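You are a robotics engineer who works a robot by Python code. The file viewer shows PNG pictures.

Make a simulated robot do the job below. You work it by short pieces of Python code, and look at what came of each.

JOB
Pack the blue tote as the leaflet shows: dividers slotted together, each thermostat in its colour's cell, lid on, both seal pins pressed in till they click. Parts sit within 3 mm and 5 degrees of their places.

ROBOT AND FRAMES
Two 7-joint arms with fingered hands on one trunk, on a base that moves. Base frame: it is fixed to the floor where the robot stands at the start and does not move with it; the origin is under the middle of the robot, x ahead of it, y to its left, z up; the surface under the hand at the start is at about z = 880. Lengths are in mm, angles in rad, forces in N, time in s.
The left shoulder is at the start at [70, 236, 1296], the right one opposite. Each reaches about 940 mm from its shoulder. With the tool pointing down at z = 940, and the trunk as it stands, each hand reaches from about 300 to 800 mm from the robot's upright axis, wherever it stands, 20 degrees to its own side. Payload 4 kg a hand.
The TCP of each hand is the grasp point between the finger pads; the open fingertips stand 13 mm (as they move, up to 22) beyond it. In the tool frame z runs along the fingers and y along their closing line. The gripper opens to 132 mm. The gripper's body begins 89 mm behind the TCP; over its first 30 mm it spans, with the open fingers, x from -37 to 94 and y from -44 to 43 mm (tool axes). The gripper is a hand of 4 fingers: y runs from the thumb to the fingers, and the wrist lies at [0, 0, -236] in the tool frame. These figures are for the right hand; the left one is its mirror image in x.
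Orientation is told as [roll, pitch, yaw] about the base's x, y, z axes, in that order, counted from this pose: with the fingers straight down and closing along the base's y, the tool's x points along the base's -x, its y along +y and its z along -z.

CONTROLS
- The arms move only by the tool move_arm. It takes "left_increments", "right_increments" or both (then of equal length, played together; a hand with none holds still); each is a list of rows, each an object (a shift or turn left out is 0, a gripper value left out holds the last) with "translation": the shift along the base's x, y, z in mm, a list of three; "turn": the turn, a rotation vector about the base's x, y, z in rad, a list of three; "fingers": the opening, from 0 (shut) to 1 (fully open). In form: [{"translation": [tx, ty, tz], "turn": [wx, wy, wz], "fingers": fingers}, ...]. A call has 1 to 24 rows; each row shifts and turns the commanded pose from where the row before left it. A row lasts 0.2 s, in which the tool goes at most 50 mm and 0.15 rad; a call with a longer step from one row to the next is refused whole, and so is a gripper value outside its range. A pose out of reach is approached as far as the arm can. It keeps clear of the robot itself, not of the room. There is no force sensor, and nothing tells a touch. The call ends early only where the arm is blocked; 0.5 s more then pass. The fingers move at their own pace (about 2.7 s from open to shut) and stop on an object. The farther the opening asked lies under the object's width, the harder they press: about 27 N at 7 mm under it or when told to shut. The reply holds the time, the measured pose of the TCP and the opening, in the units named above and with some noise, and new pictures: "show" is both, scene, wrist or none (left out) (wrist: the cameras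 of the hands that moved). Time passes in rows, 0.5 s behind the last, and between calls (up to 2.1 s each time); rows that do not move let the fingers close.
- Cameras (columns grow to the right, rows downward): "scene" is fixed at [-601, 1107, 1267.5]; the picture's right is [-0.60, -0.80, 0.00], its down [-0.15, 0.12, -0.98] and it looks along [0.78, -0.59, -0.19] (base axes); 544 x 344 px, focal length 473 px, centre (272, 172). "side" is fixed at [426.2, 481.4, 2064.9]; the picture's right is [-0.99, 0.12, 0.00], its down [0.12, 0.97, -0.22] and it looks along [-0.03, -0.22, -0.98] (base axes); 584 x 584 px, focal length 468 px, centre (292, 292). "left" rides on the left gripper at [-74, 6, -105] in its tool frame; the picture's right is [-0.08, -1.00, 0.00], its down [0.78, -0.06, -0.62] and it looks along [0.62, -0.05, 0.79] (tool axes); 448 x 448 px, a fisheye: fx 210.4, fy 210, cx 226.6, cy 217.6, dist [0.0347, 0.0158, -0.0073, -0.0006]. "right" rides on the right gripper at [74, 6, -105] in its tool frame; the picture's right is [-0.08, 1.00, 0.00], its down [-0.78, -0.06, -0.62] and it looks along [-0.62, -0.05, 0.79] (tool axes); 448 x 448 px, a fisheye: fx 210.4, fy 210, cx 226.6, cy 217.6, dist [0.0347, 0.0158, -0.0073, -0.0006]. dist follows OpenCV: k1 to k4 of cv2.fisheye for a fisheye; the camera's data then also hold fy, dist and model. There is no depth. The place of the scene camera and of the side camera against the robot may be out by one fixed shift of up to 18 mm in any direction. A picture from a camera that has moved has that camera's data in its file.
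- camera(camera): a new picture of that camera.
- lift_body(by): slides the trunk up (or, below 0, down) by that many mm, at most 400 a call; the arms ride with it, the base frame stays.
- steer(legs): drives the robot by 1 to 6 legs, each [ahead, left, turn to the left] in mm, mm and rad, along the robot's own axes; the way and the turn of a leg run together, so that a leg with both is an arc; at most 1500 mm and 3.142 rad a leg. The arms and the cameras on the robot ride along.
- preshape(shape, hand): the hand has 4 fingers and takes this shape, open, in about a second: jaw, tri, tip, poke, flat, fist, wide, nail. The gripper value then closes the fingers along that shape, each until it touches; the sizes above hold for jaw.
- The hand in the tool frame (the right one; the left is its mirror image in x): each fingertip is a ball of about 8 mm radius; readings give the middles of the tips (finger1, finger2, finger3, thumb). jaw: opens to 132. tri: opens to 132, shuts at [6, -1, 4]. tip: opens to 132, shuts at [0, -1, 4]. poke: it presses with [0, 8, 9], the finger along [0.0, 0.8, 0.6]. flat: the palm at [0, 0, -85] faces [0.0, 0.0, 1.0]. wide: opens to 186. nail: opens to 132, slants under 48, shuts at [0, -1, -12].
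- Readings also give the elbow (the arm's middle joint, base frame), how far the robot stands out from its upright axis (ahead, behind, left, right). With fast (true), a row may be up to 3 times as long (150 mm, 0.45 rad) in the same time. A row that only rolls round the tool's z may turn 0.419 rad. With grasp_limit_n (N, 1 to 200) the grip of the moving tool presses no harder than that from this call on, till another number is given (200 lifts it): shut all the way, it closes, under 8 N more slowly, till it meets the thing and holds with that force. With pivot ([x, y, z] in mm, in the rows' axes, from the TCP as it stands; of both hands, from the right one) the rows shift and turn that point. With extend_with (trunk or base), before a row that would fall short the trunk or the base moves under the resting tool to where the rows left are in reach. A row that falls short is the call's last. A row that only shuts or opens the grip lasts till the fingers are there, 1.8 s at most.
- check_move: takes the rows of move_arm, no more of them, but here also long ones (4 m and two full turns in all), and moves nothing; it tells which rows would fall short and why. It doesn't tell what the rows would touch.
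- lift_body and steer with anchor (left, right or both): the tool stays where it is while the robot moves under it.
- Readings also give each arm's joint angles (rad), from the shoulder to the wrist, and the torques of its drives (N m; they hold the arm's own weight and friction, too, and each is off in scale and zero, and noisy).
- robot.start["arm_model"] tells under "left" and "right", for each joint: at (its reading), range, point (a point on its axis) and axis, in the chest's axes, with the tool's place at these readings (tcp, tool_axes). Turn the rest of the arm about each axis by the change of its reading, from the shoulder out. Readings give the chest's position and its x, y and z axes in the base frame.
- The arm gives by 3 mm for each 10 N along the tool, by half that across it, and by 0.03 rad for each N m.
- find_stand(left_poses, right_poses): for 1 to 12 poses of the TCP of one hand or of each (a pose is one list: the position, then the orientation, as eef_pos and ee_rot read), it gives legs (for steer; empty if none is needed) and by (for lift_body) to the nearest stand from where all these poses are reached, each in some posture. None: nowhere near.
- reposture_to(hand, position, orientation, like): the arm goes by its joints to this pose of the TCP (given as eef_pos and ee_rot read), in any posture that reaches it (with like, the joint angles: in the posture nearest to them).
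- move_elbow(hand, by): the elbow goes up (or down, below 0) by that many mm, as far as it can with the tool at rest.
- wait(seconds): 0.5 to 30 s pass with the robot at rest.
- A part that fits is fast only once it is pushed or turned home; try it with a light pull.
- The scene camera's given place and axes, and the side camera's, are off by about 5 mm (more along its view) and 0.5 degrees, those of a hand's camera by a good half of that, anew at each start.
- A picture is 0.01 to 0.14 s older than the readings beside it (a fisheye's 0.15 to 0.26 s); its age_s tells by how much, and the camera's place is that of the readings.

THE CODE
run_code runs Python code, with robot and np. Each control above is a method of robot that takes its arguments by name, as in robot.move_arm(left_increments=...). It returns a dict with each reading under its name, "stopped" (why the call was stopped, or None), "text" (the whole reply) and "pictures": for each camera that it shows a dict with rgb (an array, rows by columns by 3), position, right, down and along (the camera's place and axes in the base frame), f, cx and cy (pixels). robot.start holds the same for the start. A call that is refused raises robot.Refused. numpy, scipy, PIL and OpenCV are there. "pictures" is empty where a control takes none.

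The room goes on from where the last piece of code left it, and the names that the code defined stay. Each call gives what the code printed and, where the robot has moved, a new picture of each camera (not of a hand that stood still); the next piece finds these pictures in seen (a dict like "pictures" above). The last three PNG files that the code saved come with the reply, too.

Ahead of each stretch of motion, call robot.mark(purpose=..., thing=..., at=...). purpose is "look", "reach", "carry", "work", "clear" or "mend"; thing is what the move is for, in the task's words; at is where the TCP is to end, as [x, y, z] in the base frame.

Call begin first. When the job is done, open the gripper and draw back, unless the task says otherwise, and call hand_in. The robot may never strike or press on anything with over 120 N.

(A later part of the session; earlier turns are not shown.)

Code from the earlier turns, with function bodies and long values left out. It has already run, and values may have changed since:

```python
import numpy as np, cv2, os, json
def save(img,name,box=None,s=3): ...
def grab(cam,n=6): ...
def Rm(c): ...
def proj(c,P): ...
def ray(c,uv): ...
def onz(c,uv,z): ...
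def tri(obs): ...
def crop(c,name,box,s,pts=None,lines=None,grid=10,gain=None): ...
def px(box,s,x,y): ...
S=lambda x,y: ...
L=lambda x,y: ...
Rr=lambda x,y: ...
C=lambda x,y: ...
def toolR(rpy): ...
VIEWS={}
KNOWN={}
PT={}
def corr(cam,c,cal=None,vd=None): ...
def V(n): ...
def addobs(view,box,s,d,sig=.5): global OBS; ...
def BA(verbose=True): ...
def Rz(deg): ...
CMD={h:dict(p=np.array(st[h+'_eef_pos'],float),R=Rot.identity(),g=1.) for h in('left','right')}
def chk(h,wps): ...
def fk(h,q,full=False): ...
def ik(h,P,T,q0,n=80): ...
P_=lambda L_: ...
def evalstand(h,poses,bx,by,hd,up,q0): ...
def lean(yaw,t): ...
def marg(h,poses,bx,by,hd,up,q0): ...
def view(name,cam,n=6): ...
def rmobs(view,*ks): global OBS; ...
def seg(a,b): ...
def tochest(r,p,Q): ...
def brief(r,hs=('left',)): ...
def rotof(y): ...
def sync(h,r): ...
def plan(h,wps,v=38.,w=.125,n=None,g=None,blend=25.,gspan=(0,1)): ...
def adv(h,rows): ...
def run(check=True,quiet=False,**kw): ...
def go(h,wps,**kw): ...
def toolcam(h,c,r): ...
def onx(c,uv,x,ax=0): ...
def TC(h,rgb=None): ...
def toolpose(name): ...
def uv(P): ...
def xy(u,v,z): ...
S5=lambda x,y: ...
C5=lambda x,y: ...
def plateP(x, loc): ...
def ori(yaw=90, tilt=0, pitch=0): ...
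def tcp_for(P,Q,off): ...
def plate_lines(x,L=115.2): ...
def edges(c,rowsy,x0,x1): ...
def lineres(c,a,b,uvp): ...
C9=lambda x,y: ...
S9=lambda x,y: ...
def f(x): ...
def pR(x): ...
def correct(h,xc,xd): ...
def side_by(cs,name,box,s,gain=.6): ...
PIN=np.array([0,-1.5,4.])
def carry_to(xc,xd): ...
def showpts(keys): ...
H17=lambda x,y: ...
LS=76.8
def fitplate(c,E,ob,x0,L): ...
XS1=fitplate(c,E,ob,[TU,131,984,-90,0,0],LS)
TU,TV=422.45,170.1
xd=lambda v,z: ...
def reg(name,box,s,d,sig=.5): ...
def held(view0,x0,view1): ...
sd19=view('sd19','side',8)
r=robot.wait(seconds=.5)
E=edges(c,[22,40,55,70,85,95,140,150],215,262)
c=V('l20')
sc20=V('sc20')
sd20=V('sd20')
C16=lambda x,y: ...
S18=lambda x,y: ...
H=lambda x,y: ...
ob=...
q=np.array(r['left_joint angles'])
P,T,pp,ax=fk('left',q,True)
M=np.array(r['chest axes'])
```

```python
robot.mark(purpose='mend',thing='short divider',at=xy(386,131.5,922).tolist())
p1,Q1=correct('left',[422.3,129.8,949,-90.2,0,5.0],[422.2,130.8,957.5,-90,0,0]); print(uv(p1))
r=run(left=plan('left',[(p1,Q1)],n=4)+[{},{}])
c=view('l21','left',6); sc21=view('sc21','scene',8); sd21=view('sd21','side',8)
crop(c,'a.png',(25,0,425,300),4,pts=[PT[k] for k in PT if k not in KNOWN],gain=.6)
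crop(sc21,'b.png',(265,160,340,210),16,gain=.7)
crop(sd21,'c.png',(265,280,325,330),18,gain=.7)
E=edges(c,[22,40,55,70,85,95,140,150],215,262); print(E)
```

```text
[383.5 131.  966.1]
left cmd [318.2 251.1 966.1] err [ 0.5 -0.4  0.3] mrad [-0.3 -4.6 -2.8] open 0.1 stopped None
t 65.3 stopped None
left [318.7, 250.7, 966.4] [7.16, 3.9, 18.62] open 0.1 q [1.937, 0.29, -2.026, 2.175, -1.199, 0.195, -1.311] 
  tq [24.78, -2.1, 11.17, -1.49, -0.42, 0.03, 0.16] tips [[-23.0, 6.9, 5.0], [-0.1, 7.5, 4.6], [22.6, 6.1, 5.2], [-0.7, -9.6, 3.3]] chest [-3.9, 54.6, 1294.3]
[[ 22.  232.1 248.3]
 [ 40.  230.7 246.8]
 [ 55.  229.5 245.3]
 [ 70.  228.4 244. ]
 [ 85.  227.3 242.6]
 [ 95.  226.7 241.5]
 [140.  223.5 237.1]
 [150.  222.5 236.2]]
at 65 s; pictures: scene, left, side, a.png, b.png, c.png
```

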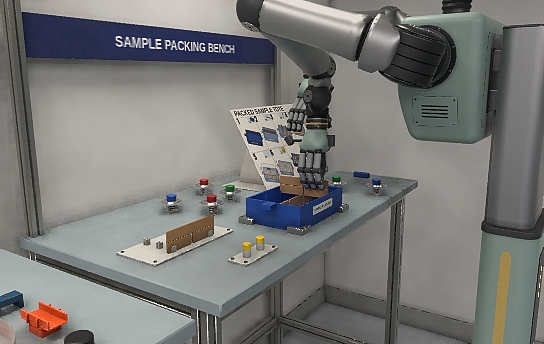

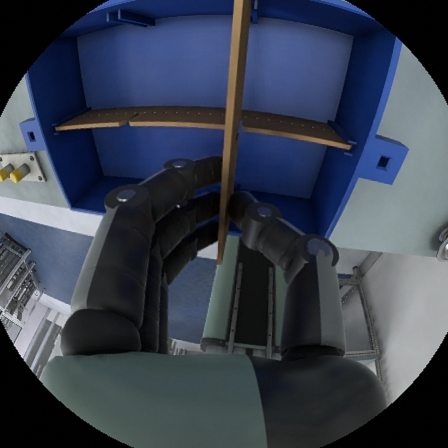

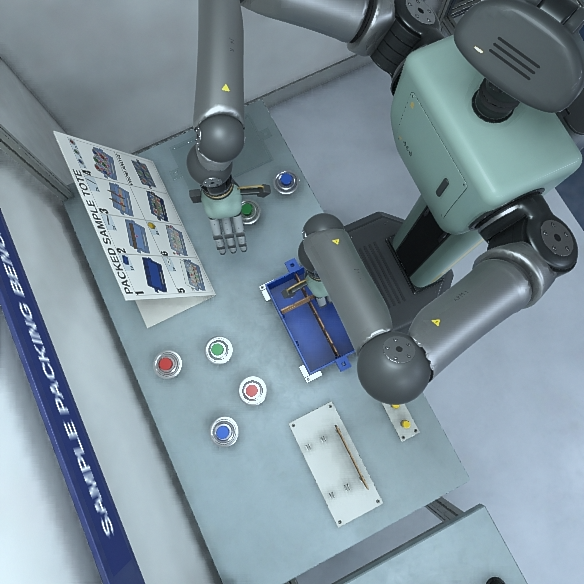

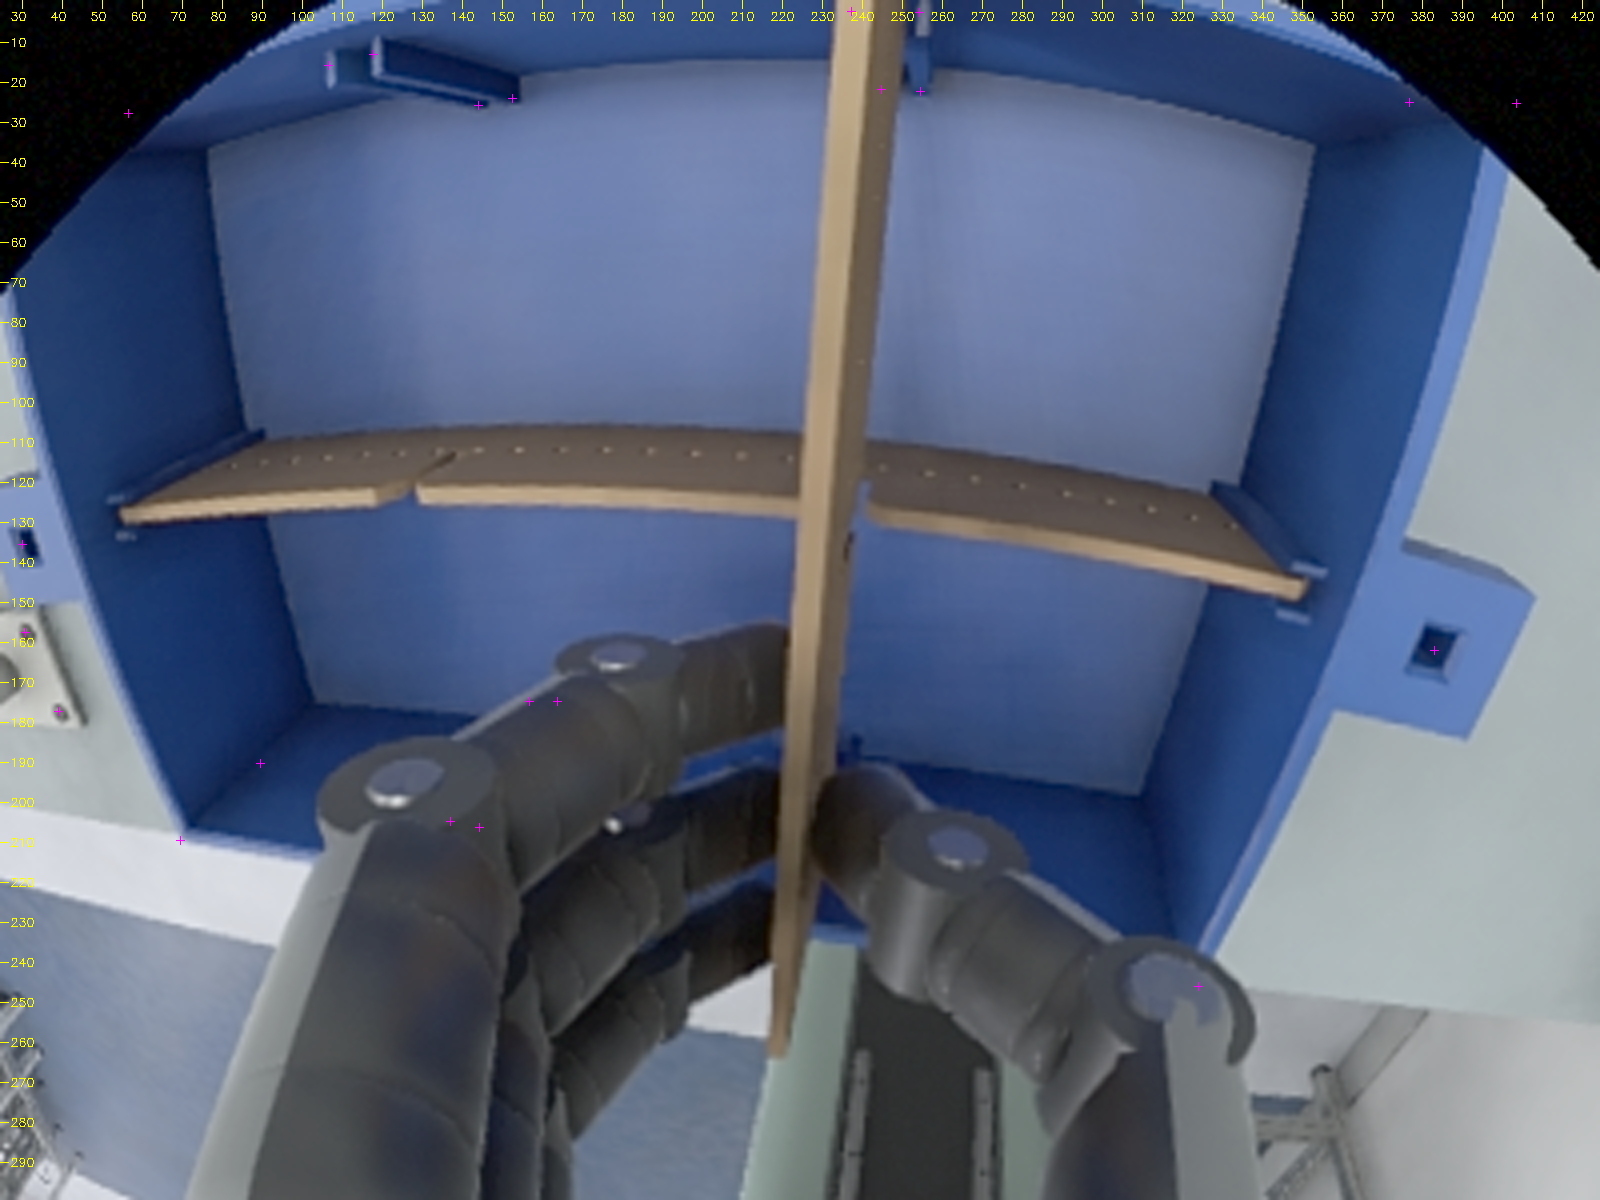

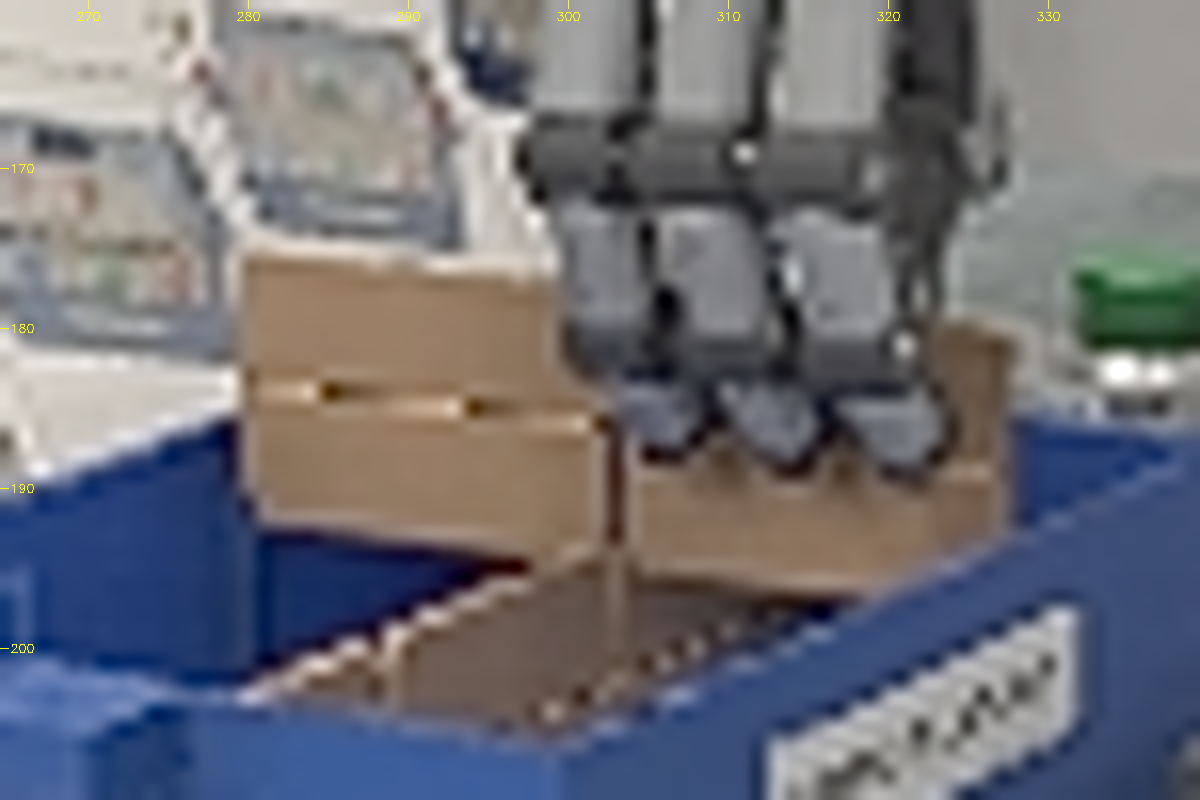

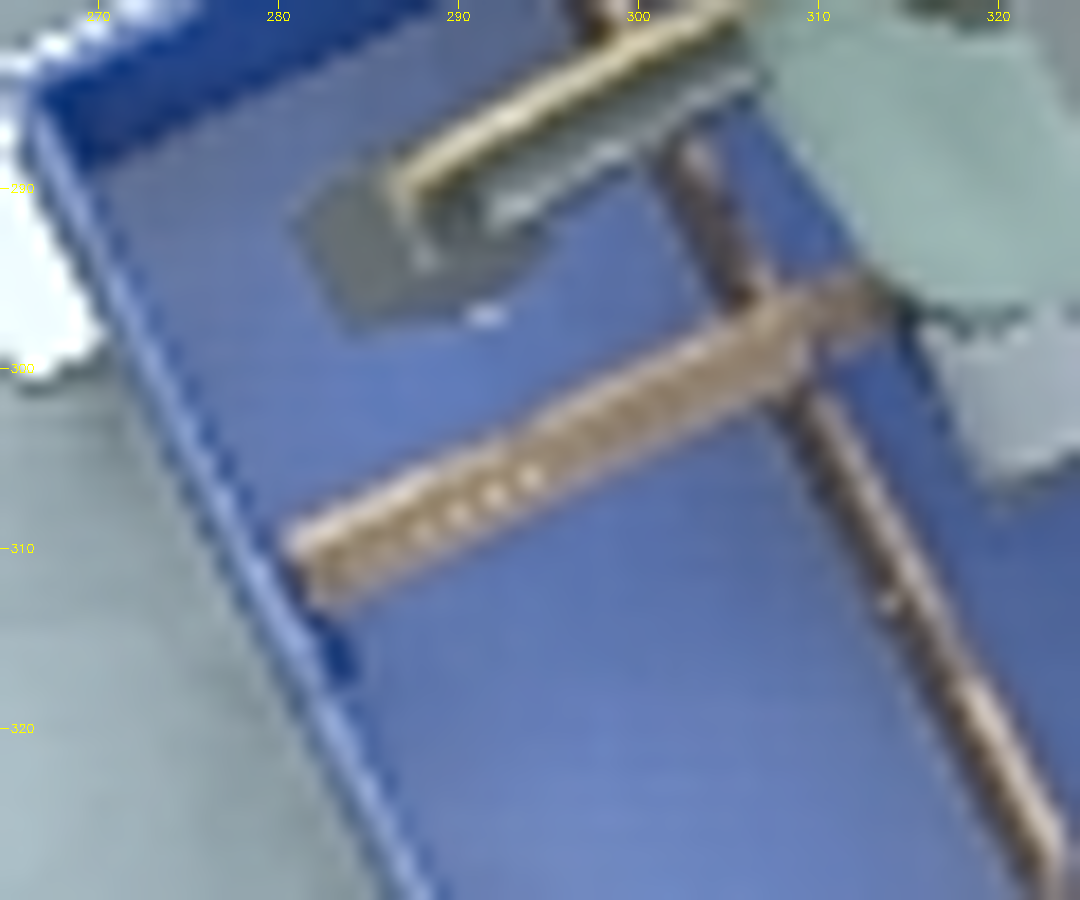

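```python
reg('l21',(25,0),4,dict(toteNL=(180,840),holeR=(1436,652),gFLa=(331,68),gFLb=(377,57),bFRb=(918,95),bFLa=(482,106),bFLb=(517,101),ppFR=(28,633),ppNR=(61,712),holeL=(24,545)))
c=V('l21'); sc21=V('sc21'); sd21=V('sd21')
ob=[(sc21,(-1.5,LS,24),C16(239,248),.6),(sc21,(-1.5,LS,-24),C16(240,522),.6),(sc21,(0,-LS,24),C16(1014,334),.6),(sc21,(-1.5,0,0),C16(615,425),.6),(sd21,(0,LS,24),S18(284,550),.5),(sd21,(-1.5,LS,-24),S18(318,620),.6),(c,(0,-LS+1,24),H(778,1057),.3)]
X21=fitplate(c,E,ob,[TU,131,957,-90,0,0],LS)
print('hand',uv(toolpose('l21')[0]),uv(r['left_eef_pos']))
print('slot mouth edge of short',uv(onz(c,H(848,537),933.5)),uv(onz(c,H(846,562),933.5)))
crop(c,'a.png',(215,0,275,150),8,gain=.55,lines=[(xy(494.4,v,935.5),xy(500.4,v,935.5)) for v in(126.5,128.8)])
```

```text
l21 [ 0.1  0.3  0.3  1.5 -1.  -0.4] res [ 0.6  0.2 -0.5  0.1  0.1 -0.2 -0.1 -0.1  0.9 -0.4 -0.3  0.2 -0.6 -0.
 -0.2 -0.1 -0.2 -0.2  0.3  0.1]
[422.39, 131.15, 955.56, -90.31, 0.32, -1.26] [-0.4  0.3  0.1 -0.9  0.2 -0.1 -0.2  0.2  1.   0.9 -0.4  0.4 -0.9 -0.
  0.4  0.4  0.  -0.  -0.1  0.1 -0.5 -1.3 -0.   0.1  0.   0.1  0.1 -0.1
 -0.2 -0. ] [0.6 0.1 0.5 0.1 0.2 0.5]
(0, -76.8, 24) [346.1 131.7 981.2]
(0, 76.8, 24) [499.7 130.9 977.9]
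(0, -76.8, -24) [345.1 131.4 933.3]
(0, 76.8, -24) [498.6 130.6 929.9]
hand [384.4 131.7 966.7] [383.9 130.5 966.4]
slot mouth edge of short [418.4 130.6 933.5] [414.1 130.6 933.5]
at 65 s; pictures: a.png
```

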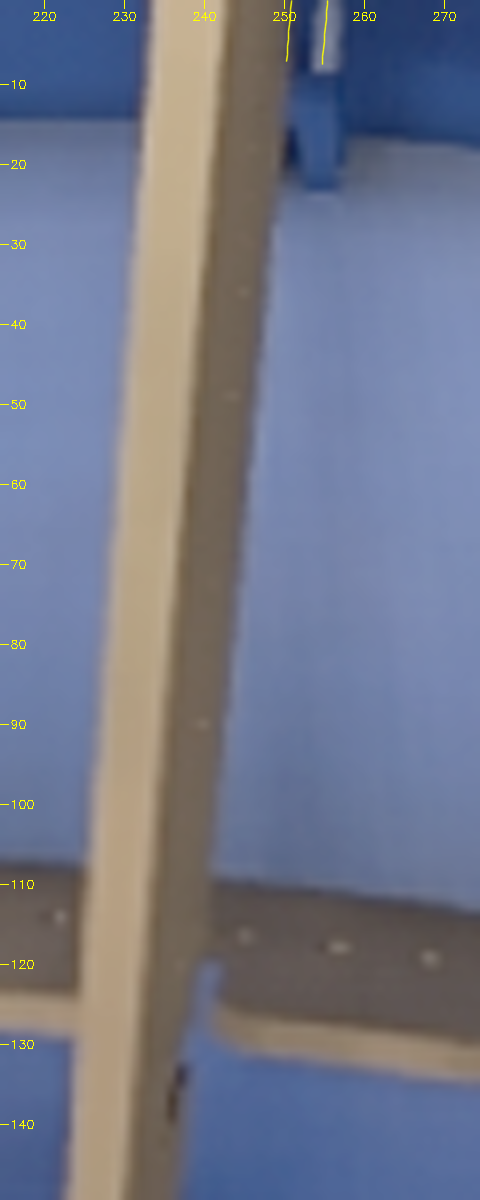

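```python
robot.mark(purpose='carry',thing='short divider',at=xy(384,131.5,922).tolist())
X=X21.copy(); X[4]=0
p1,Q1=correct('left',X,[422.3,131.0,940.5,-90.05,0,-.7]); print(uv(p1))
r=run(left=plan('left',[(p1,Q1)],n=5)+[{}])
c=view('l22','left',4); sc22=view('sc22','scene',8)
crop(c,'a.png',(150,0,330,280),4,gain=.6)
crop(sc22,'b.png',(265,160,340,210),16,gain=.7,lines=plate_lines([422.3,131.0,940.5,-90.05,0,-.7],LS))
E=edges(c,[22,40,55,70,85,95,140,150],215,262); print(E)
```

```text
[383.3 130.7 950.6]
left cmd [318.1 250.7 950.6] err [-1.4 -1.1  0.4] mrad [ 0.2  5.9 -0.6] open 0.1 stopped None
t 66.6 stopped None
left [316.7, 249.6, 951.0] [7.39, 3.9, 19.02] open 0.1 q [1.904, 0.278, -2.046, 2.159, -1.189, 0.161, -1.307] 
  tq [23.48, -2.26, 10.72, -1.41, -0.23, 0.13, 0.15] tips [[-23.0, 6.9, 5.0], [-0.1, 7.5, 4.6], [22.6, 6.1, 5.2], [-0.7, -9.6, 3.3]] chest [-3.8, 54.7, 1294.3]
[[ 22.  233.2 247.6]
 [ 40.  231.7 246.2]
 [ 55.  230.4 244.7]
 [ 70.  229.3 243.2]
 [ 85.  228.2 241.7]
 [ 95.  227.4 240.7]
 [140.  224.6 234.4]
 [150.  223.4 235.3]]
at 67 s; pictures: scene, left, side, a.png, b.png
```

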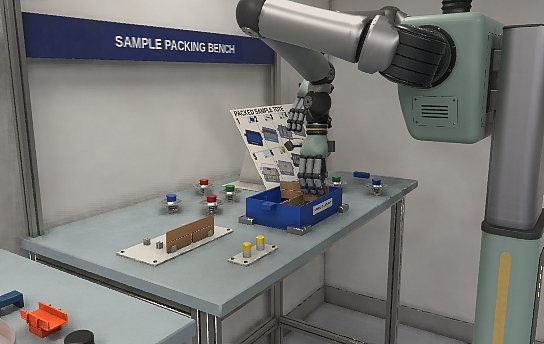

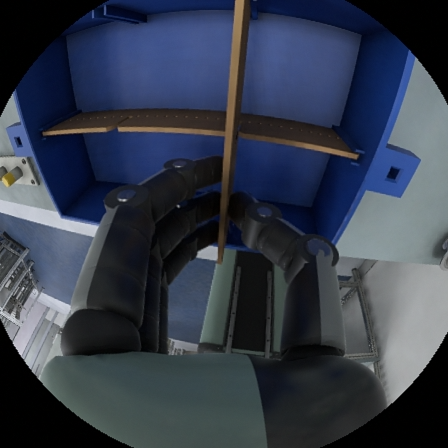

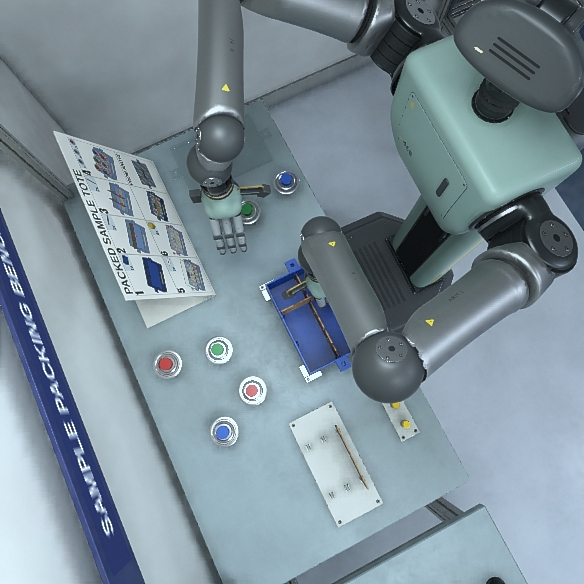

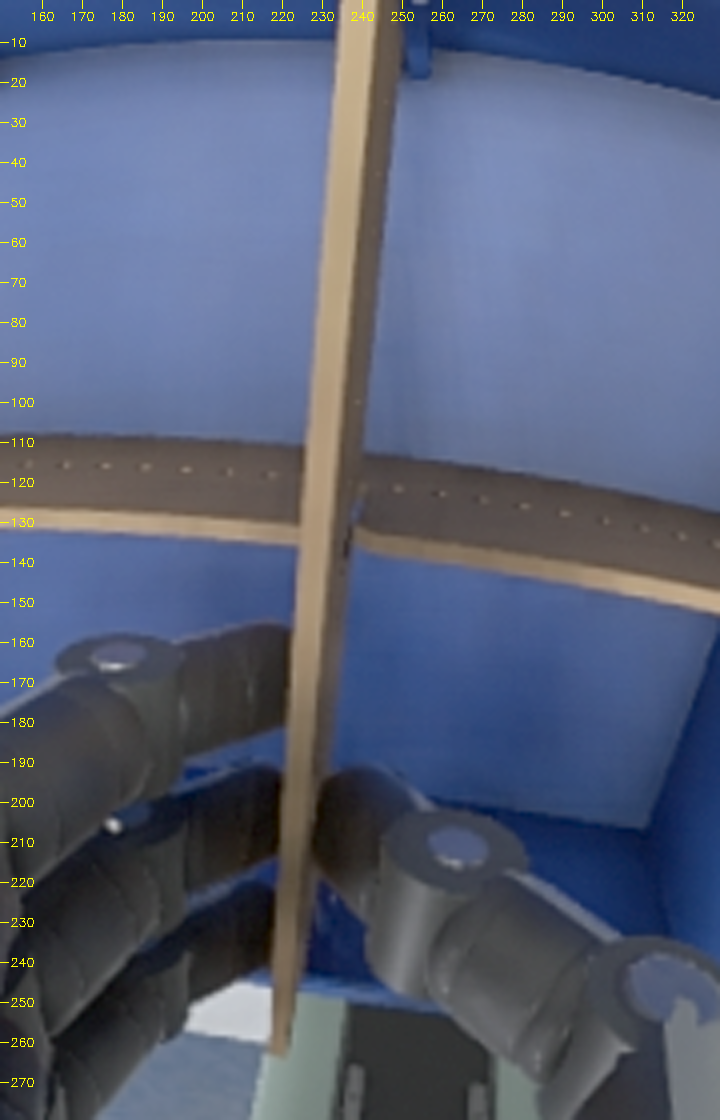

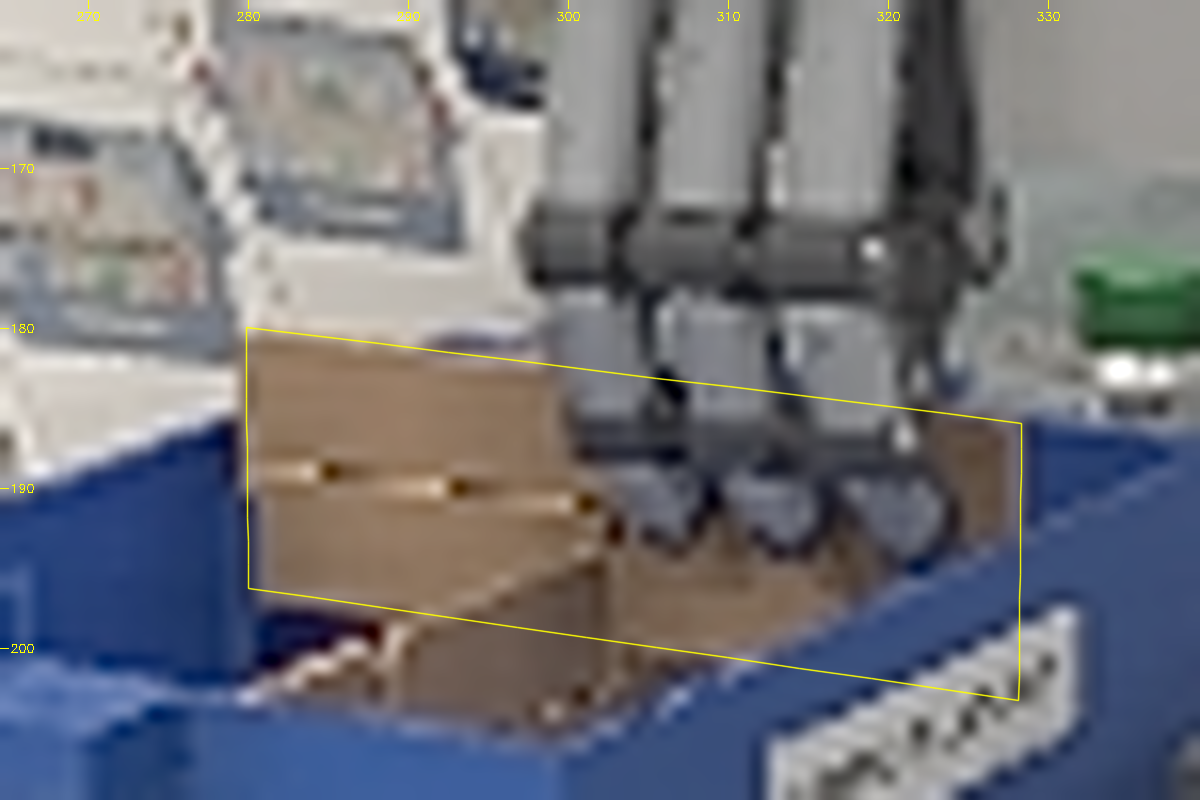

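```python
p1,Q1=correct('left',[422.3,131.0,940.5,-90.05,0,-.7],[423.1,131.2,930,-90.05,0,-.2]); p2=p1-[0,0,19]; print(uv(p2))
r=run(left=plan('left',[(p1,Q1),(p2,Q1)],n=8,blend=2)+[{}])
c=view('l23','left',4); sc23=view('sc23','scene',8)
crop(c,'a.png',(0,0,448,300),3.5,gain=.6)
crop(sc23,'b.png',(265,160,340,210),16,gain=.7,lines=plate_lines(xd(130.8,911),LS))
E=edges(c,[22,40,55,70,85,95],215,262); print(E)
```

```text
[384.1 130.9 920.8]
left cmd [318.7 251.1 920.8] err [ 0.2  0.1 -0.4] mrad [-1.   3.1  0.5] open 0.1 stopped None
t 68.5 stopped None
left [318.9, 251.2, 920.4] [7.28, 3.27, 19.08] open 0.1 q [1.848, 0.251, -2.101, 2.129, -1.15, 0.082, -1.316] 
  tq [25.18, -1.97, 11.21, -1.04, -0.3, -0.09, 0.18] tips [[-23.0, 6.9, 5.0], [-0.1, 7.5, 4.6], [22.6, 6.1, 5.2], [-0.7, -9.6, 3.3]] chest [-2.2, 54.3, 1295.4]
[[ 22.  233.1 243.6]
 [ 40.  231.7 242.1]
 [ 55.  230.3 240.9]
 [ 70.  229.3 239.7]
 [ 85.  228.2 239.1]
 [ 95.  227.3 238. ]]
at 69 s; pictures: scene, left, side, a.png, b.png
```

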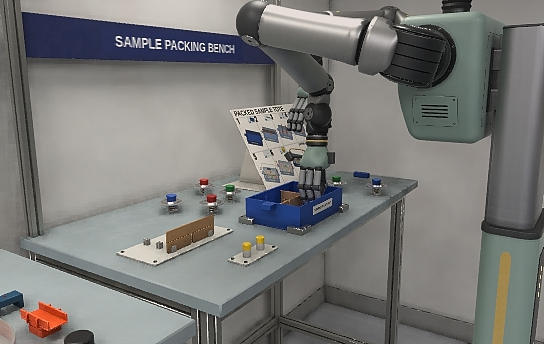

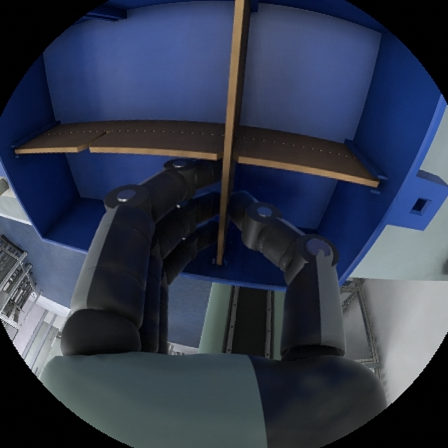

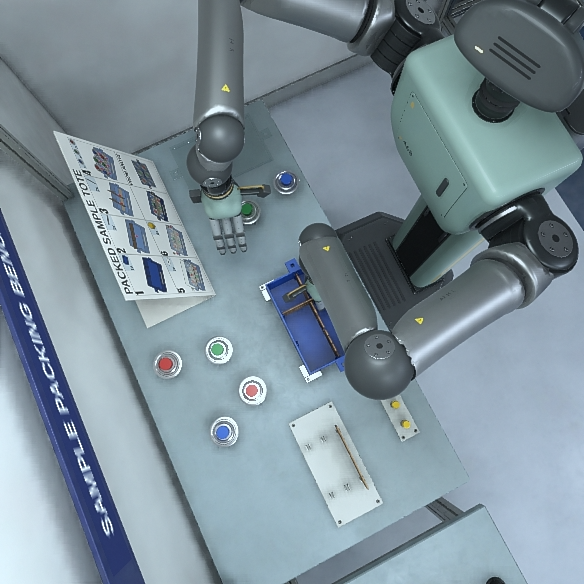

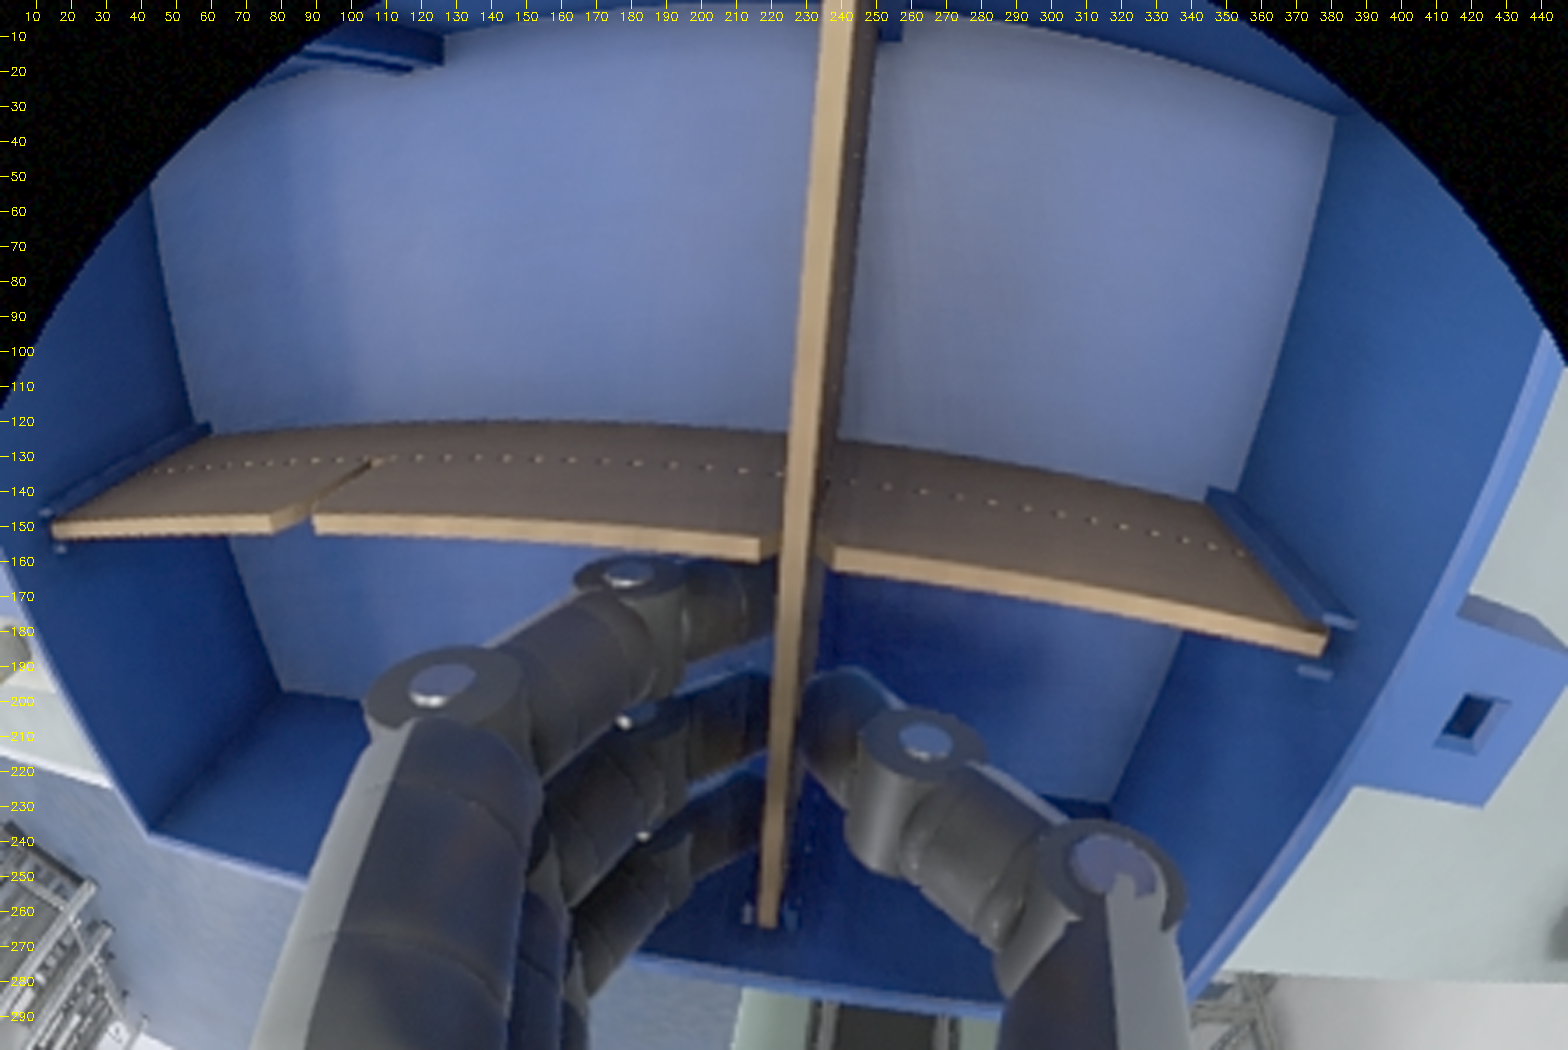

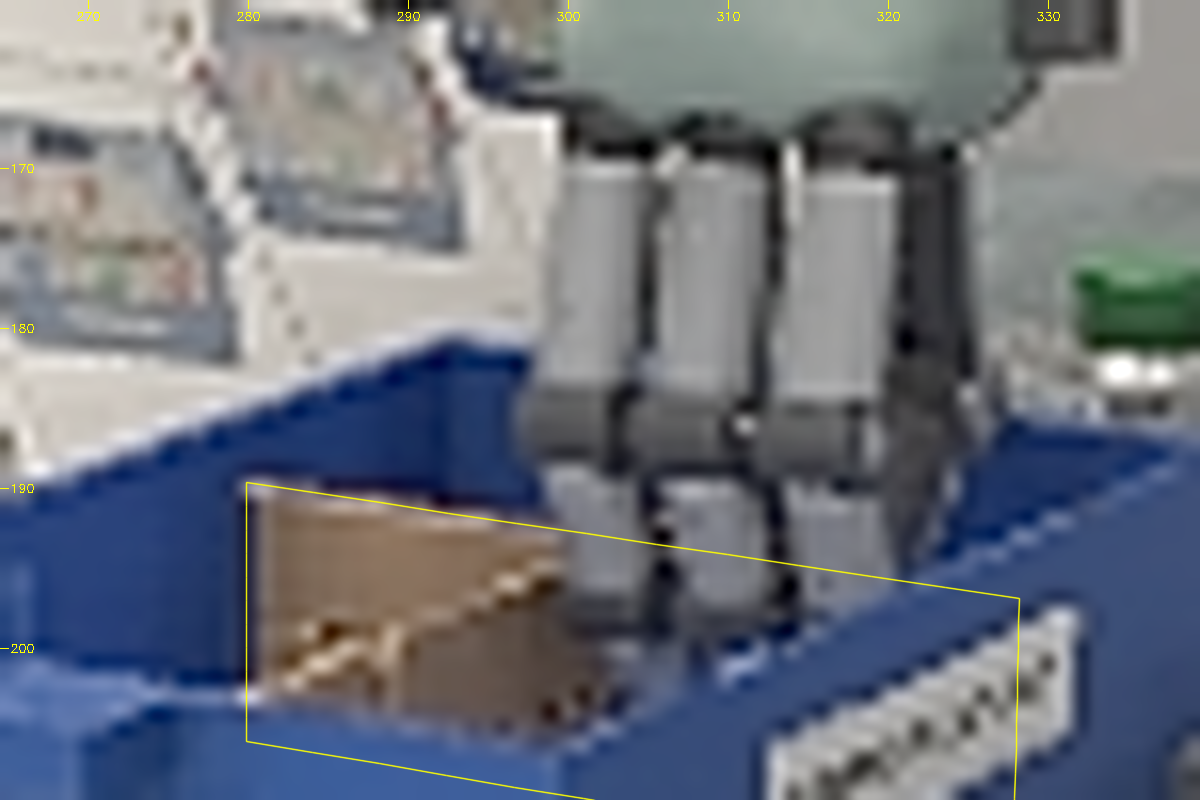

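```python
robot.mark(purpose='work',thing='short divider',at=(CMD['left']['p']-[0,0,3]).tolist())
r=run(left=[dict(translation=[0,0,-3]),{}]); cp=view('l24','left',3)
robot.mark(purpose='clear',thing='short divider',at=xy(384,131,985).tolist())
r=run(left=[dict(fingers=17/132)],quiet=True)
```

```text
left cmd [318.7 251.1 917.8] err [-0.3 -0.5  1.5] mrad [-5.7  1.5 -1.2] open 0.2 stopped None
t 69.0 stopped None
left [318.4, 250.6, 919.3] [6.99, 3.27, 18.96] open 0.2 q [1.847, 0.251, -2.103, 2.129, -1.148, 0.079, -1.318] 
  tq [22.63, -2.23, 10.5, -0.78, -0.28, -0.05, 0.17] tips [[-23.0, 6.9, 5.0], [-0.1, 7.5, 4.6], [22.6, 6.1, 5.2], [-0.4, -8.9, 3.7]] chest [-2.5, 54.0, 1295.5]
left cmd [318.7 251.1 917.8] err [-1.3 -0.9  0.8] mrad [-2.2  3.7 -1.4] open 16.3 stopped None
at 70 s; pictures: scene, left, side
```

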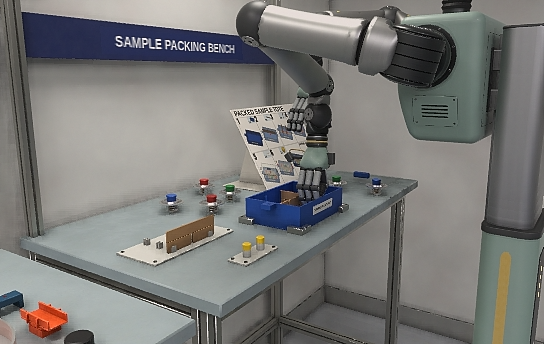

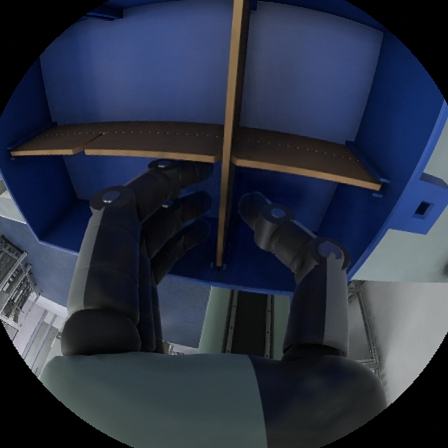

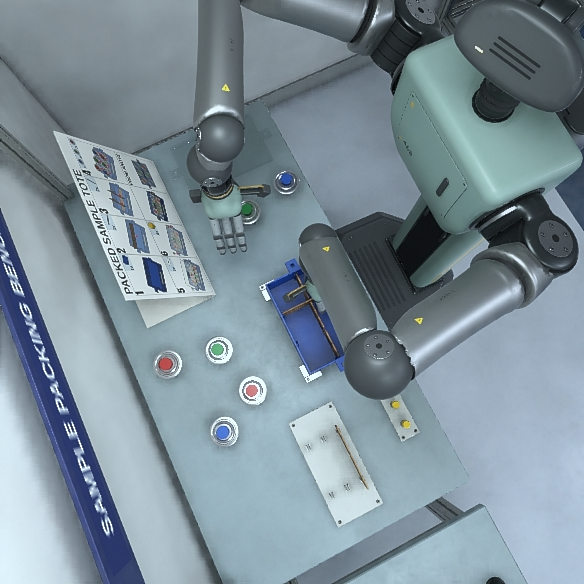

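```python
def settle(h='left',n=1): return [{}]*n
Qs=ori(90,-7.5); Pg=tcp_for(xy(502.2,460.3,917.5),Qs,PIN); pg=uv(Pg); p=uv(CMD['left']['p'])
robot.mark(purpose='reach',thing='second short divider',at=Pg.tolist())
r=run(left=plan('left',[(xy(p[0],p[1],985),None),(xy(pg[0],pg[1],985),Qs),(xy(pg[0],pg[1],955),Qs)],v=40,w=.14,blend=22)+[{}])
c=view('l25','left',4); sd25=view('sd25','side',6); sc25=view('sc25','scene',6)
crop(c,'a.png',(60,0,350,330),4,gain=.6,pts=[PT[k] for k in PT if k not in KNOWN])
crop(sd25,'b.png',(250,245,390,390),7,gain=.8)
crop(sc25,'c.png',(265,160,340,210),16,gain=.7,lines=plate_lines(xd(130.8,911),LS))
```

```text
left cmd [319.7 600.8 955. ] err [-0.4  0.3 -1.5] mrad [-2.9 -0.9 -0.7] open 16.4 stopped None
t 74.8 stopped None
left [319.3, 601.1, 953.5] [7.51, 0.17, 109.38] open 16.4 q [2.011, 1.026, -2.302, 1.695, -1.304, 0.257, -0.939] 
  tq [24.21, -6.97, 12.96, -1.71, -0.47, 0.03, 0.16] tips [[-23.1, 16.2, 4.3], [-0.1, 15.7, 5.1], [23.2, 16.4, 5.4], [0.6, -17.7, 3.2]] chest [-2.4, 55.7, 1295.4]
at 75 s; pictures: scene, left, side, a.png, b.png, c.png
```

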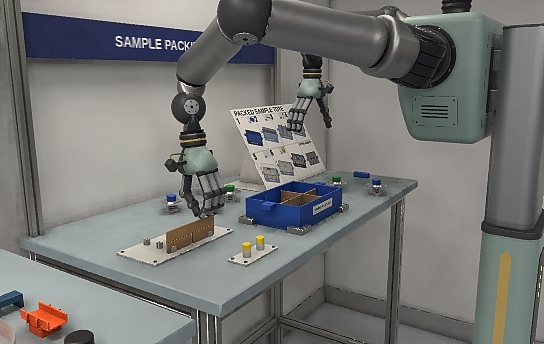

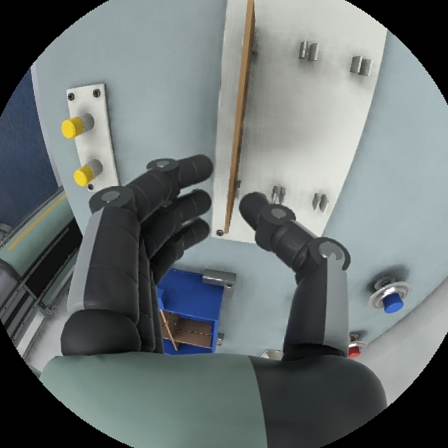

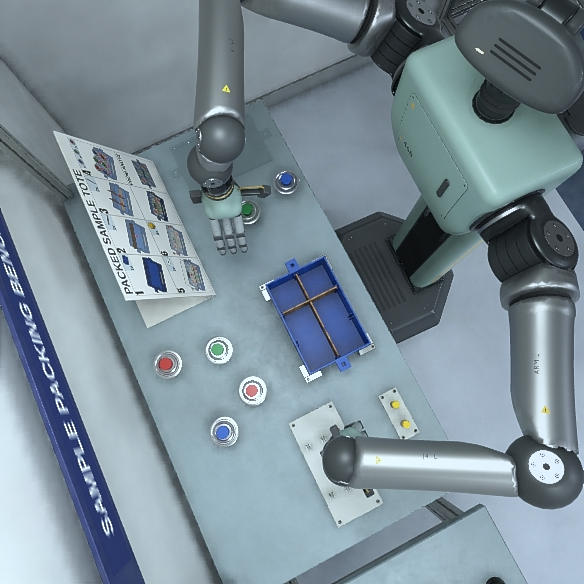

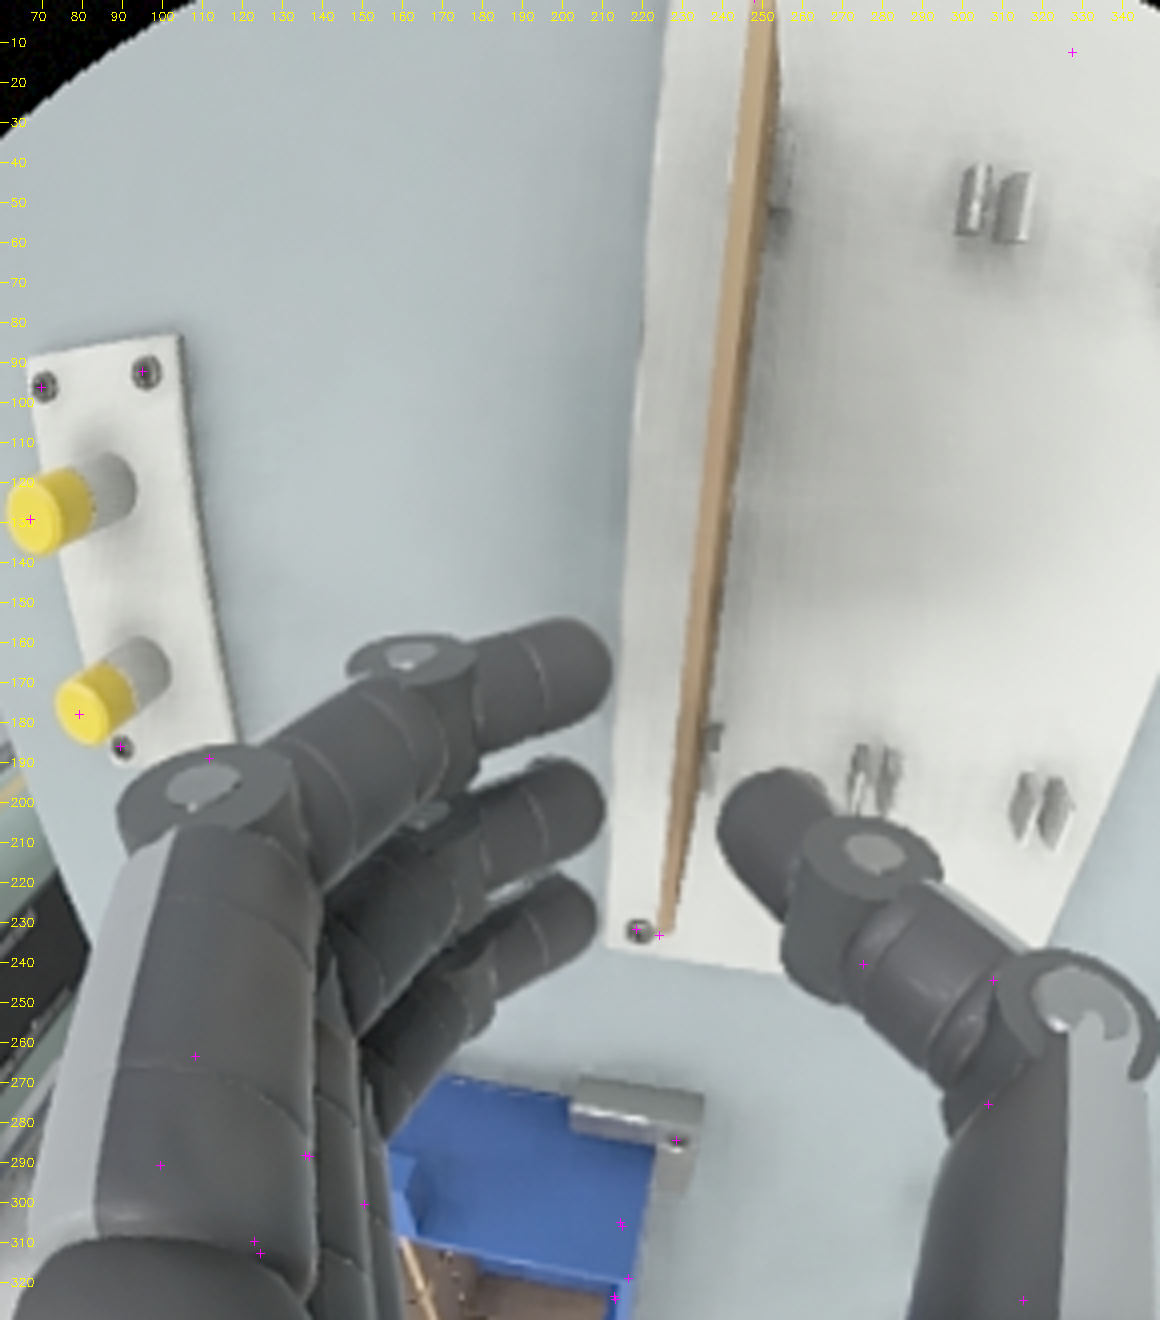

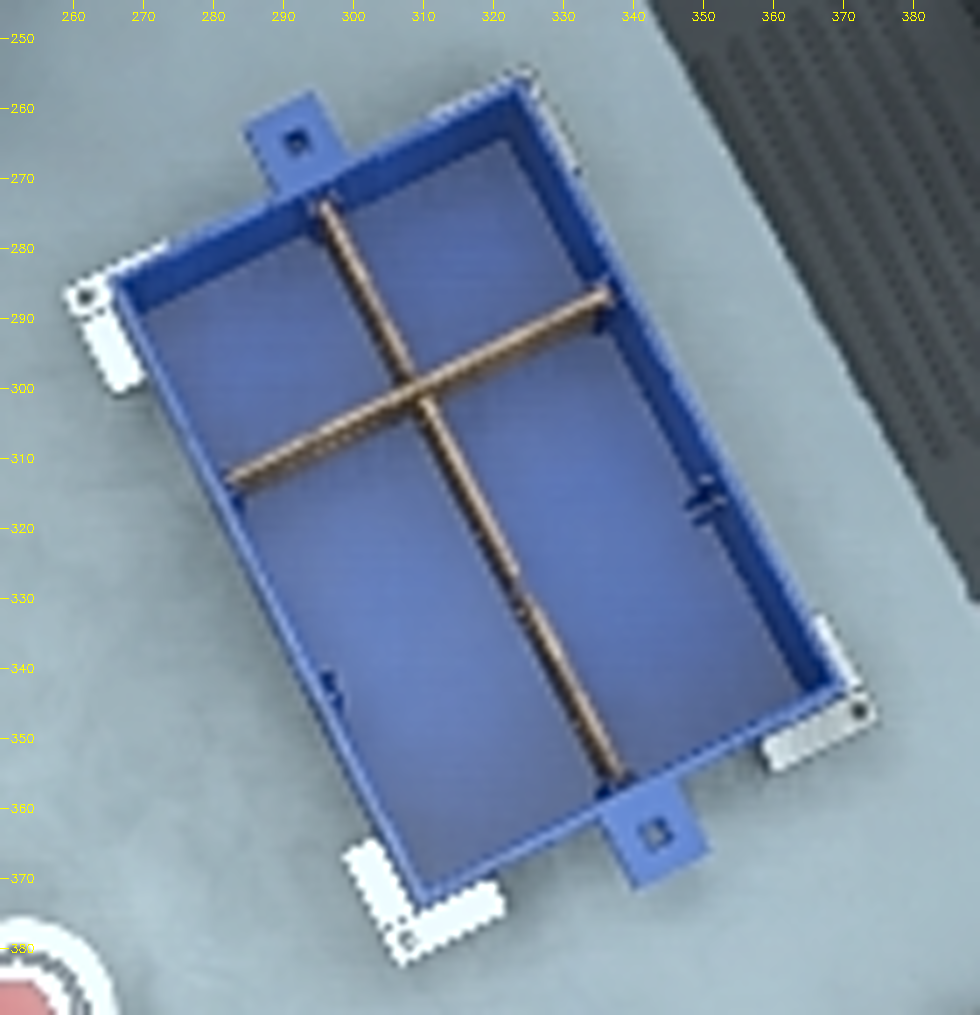

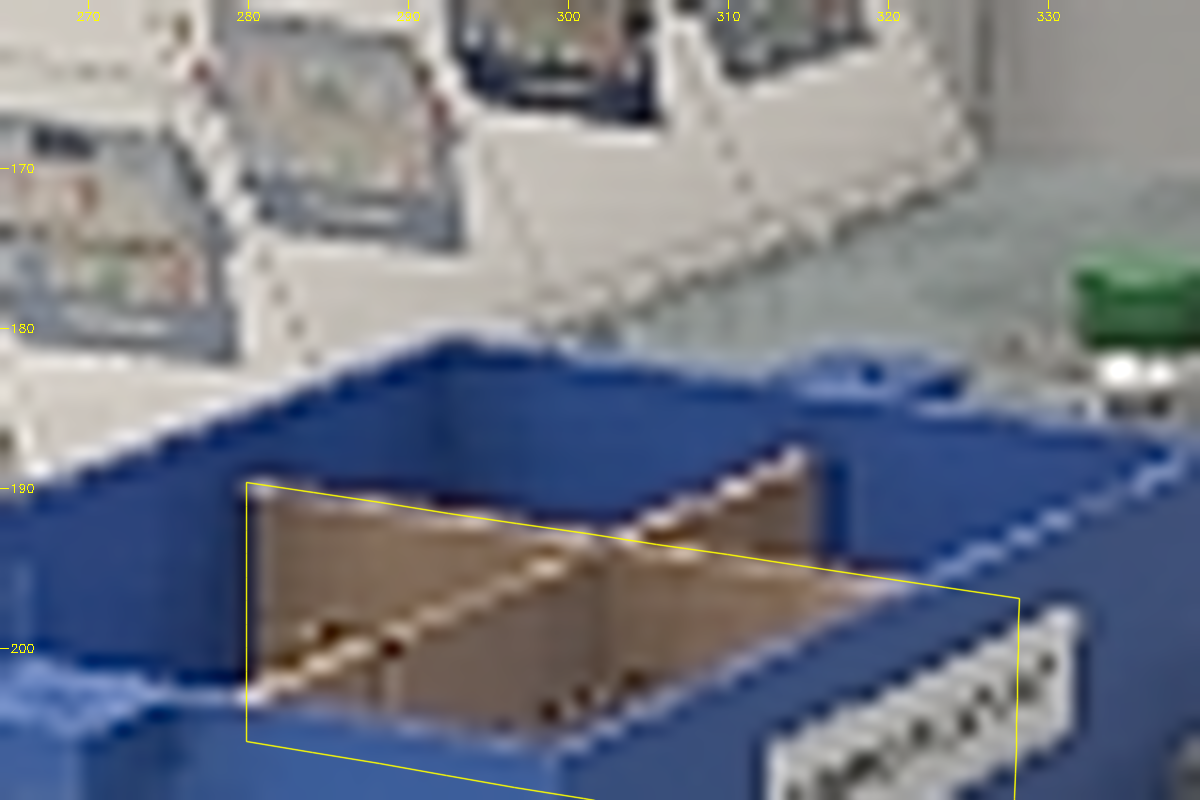

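```python
Pg=tcp_for(xy(502.5,460.3,918),Qs,PIN)
r=run(left=plan('left',[(Pg,Qs)],n=4)+[{},dict(fingers=1.0/132)],grasp_limit_n=6)
robot.mark(purpose='carry',thing='second short divider',at=xy(384,210,921).tolist())
r=run(left=plan('left',[(Pg+[0,0,20],None)],n=3)+[{}],quiet=True)
c=view('l26','left',4); sc26=view('sc26','scene',6)
print(edges(c,[22,40,55,70,85,95,140,150],215,262))
side_by([V('l16'),c],'a.png',(150,0,300,310),4)
crop(sc26,'b.png',(130,160,260,265),8,gain=.7)
```

```text
left cmd [320.  600.9 922.2] err [-2.  -1.   0.3] mrad [-4.7 -1.6 -0.7] open 1.4 stopped None
t 77.2 stopped None
left [318.0, 599.9, 922.5] [7.51, 0.29, 109.38] open 1.4 q [1.936, 1.016, -2.304, 1.67, -1.237, 0.225, -0.937] 
  tq [23.15, -6.73, 12.1, -1.75, -0.43, 0.04, 0.13] tips [[-23.5, 6.6, 4.6], [-0.3, 7.2, 4.7], [23.1, 7.5, 5.1], [-0.3, -9.9, 2.1]] chest [-2.3, 55.9, 1295.3]
left cmd [320.  600.9 942.2] err [-0.8 -0.8  1.1] mrad [-4.1 -3.5 -0.7] open 0.1 stopped None
[[ 22.  231.7 248.2]
 [ 40.  230.3 246.7]
 [ 55.  229.3 245.2]
 [ 70.  228.2 243.9]
 [ 85.  227.3 242.4]
 [ 95.  226.5 241.6]
 [140.  223.6 236.2]
 [150.  222.9 235.6]]
at 78 s; pictures: scene, left, side, a.png, b.png
```

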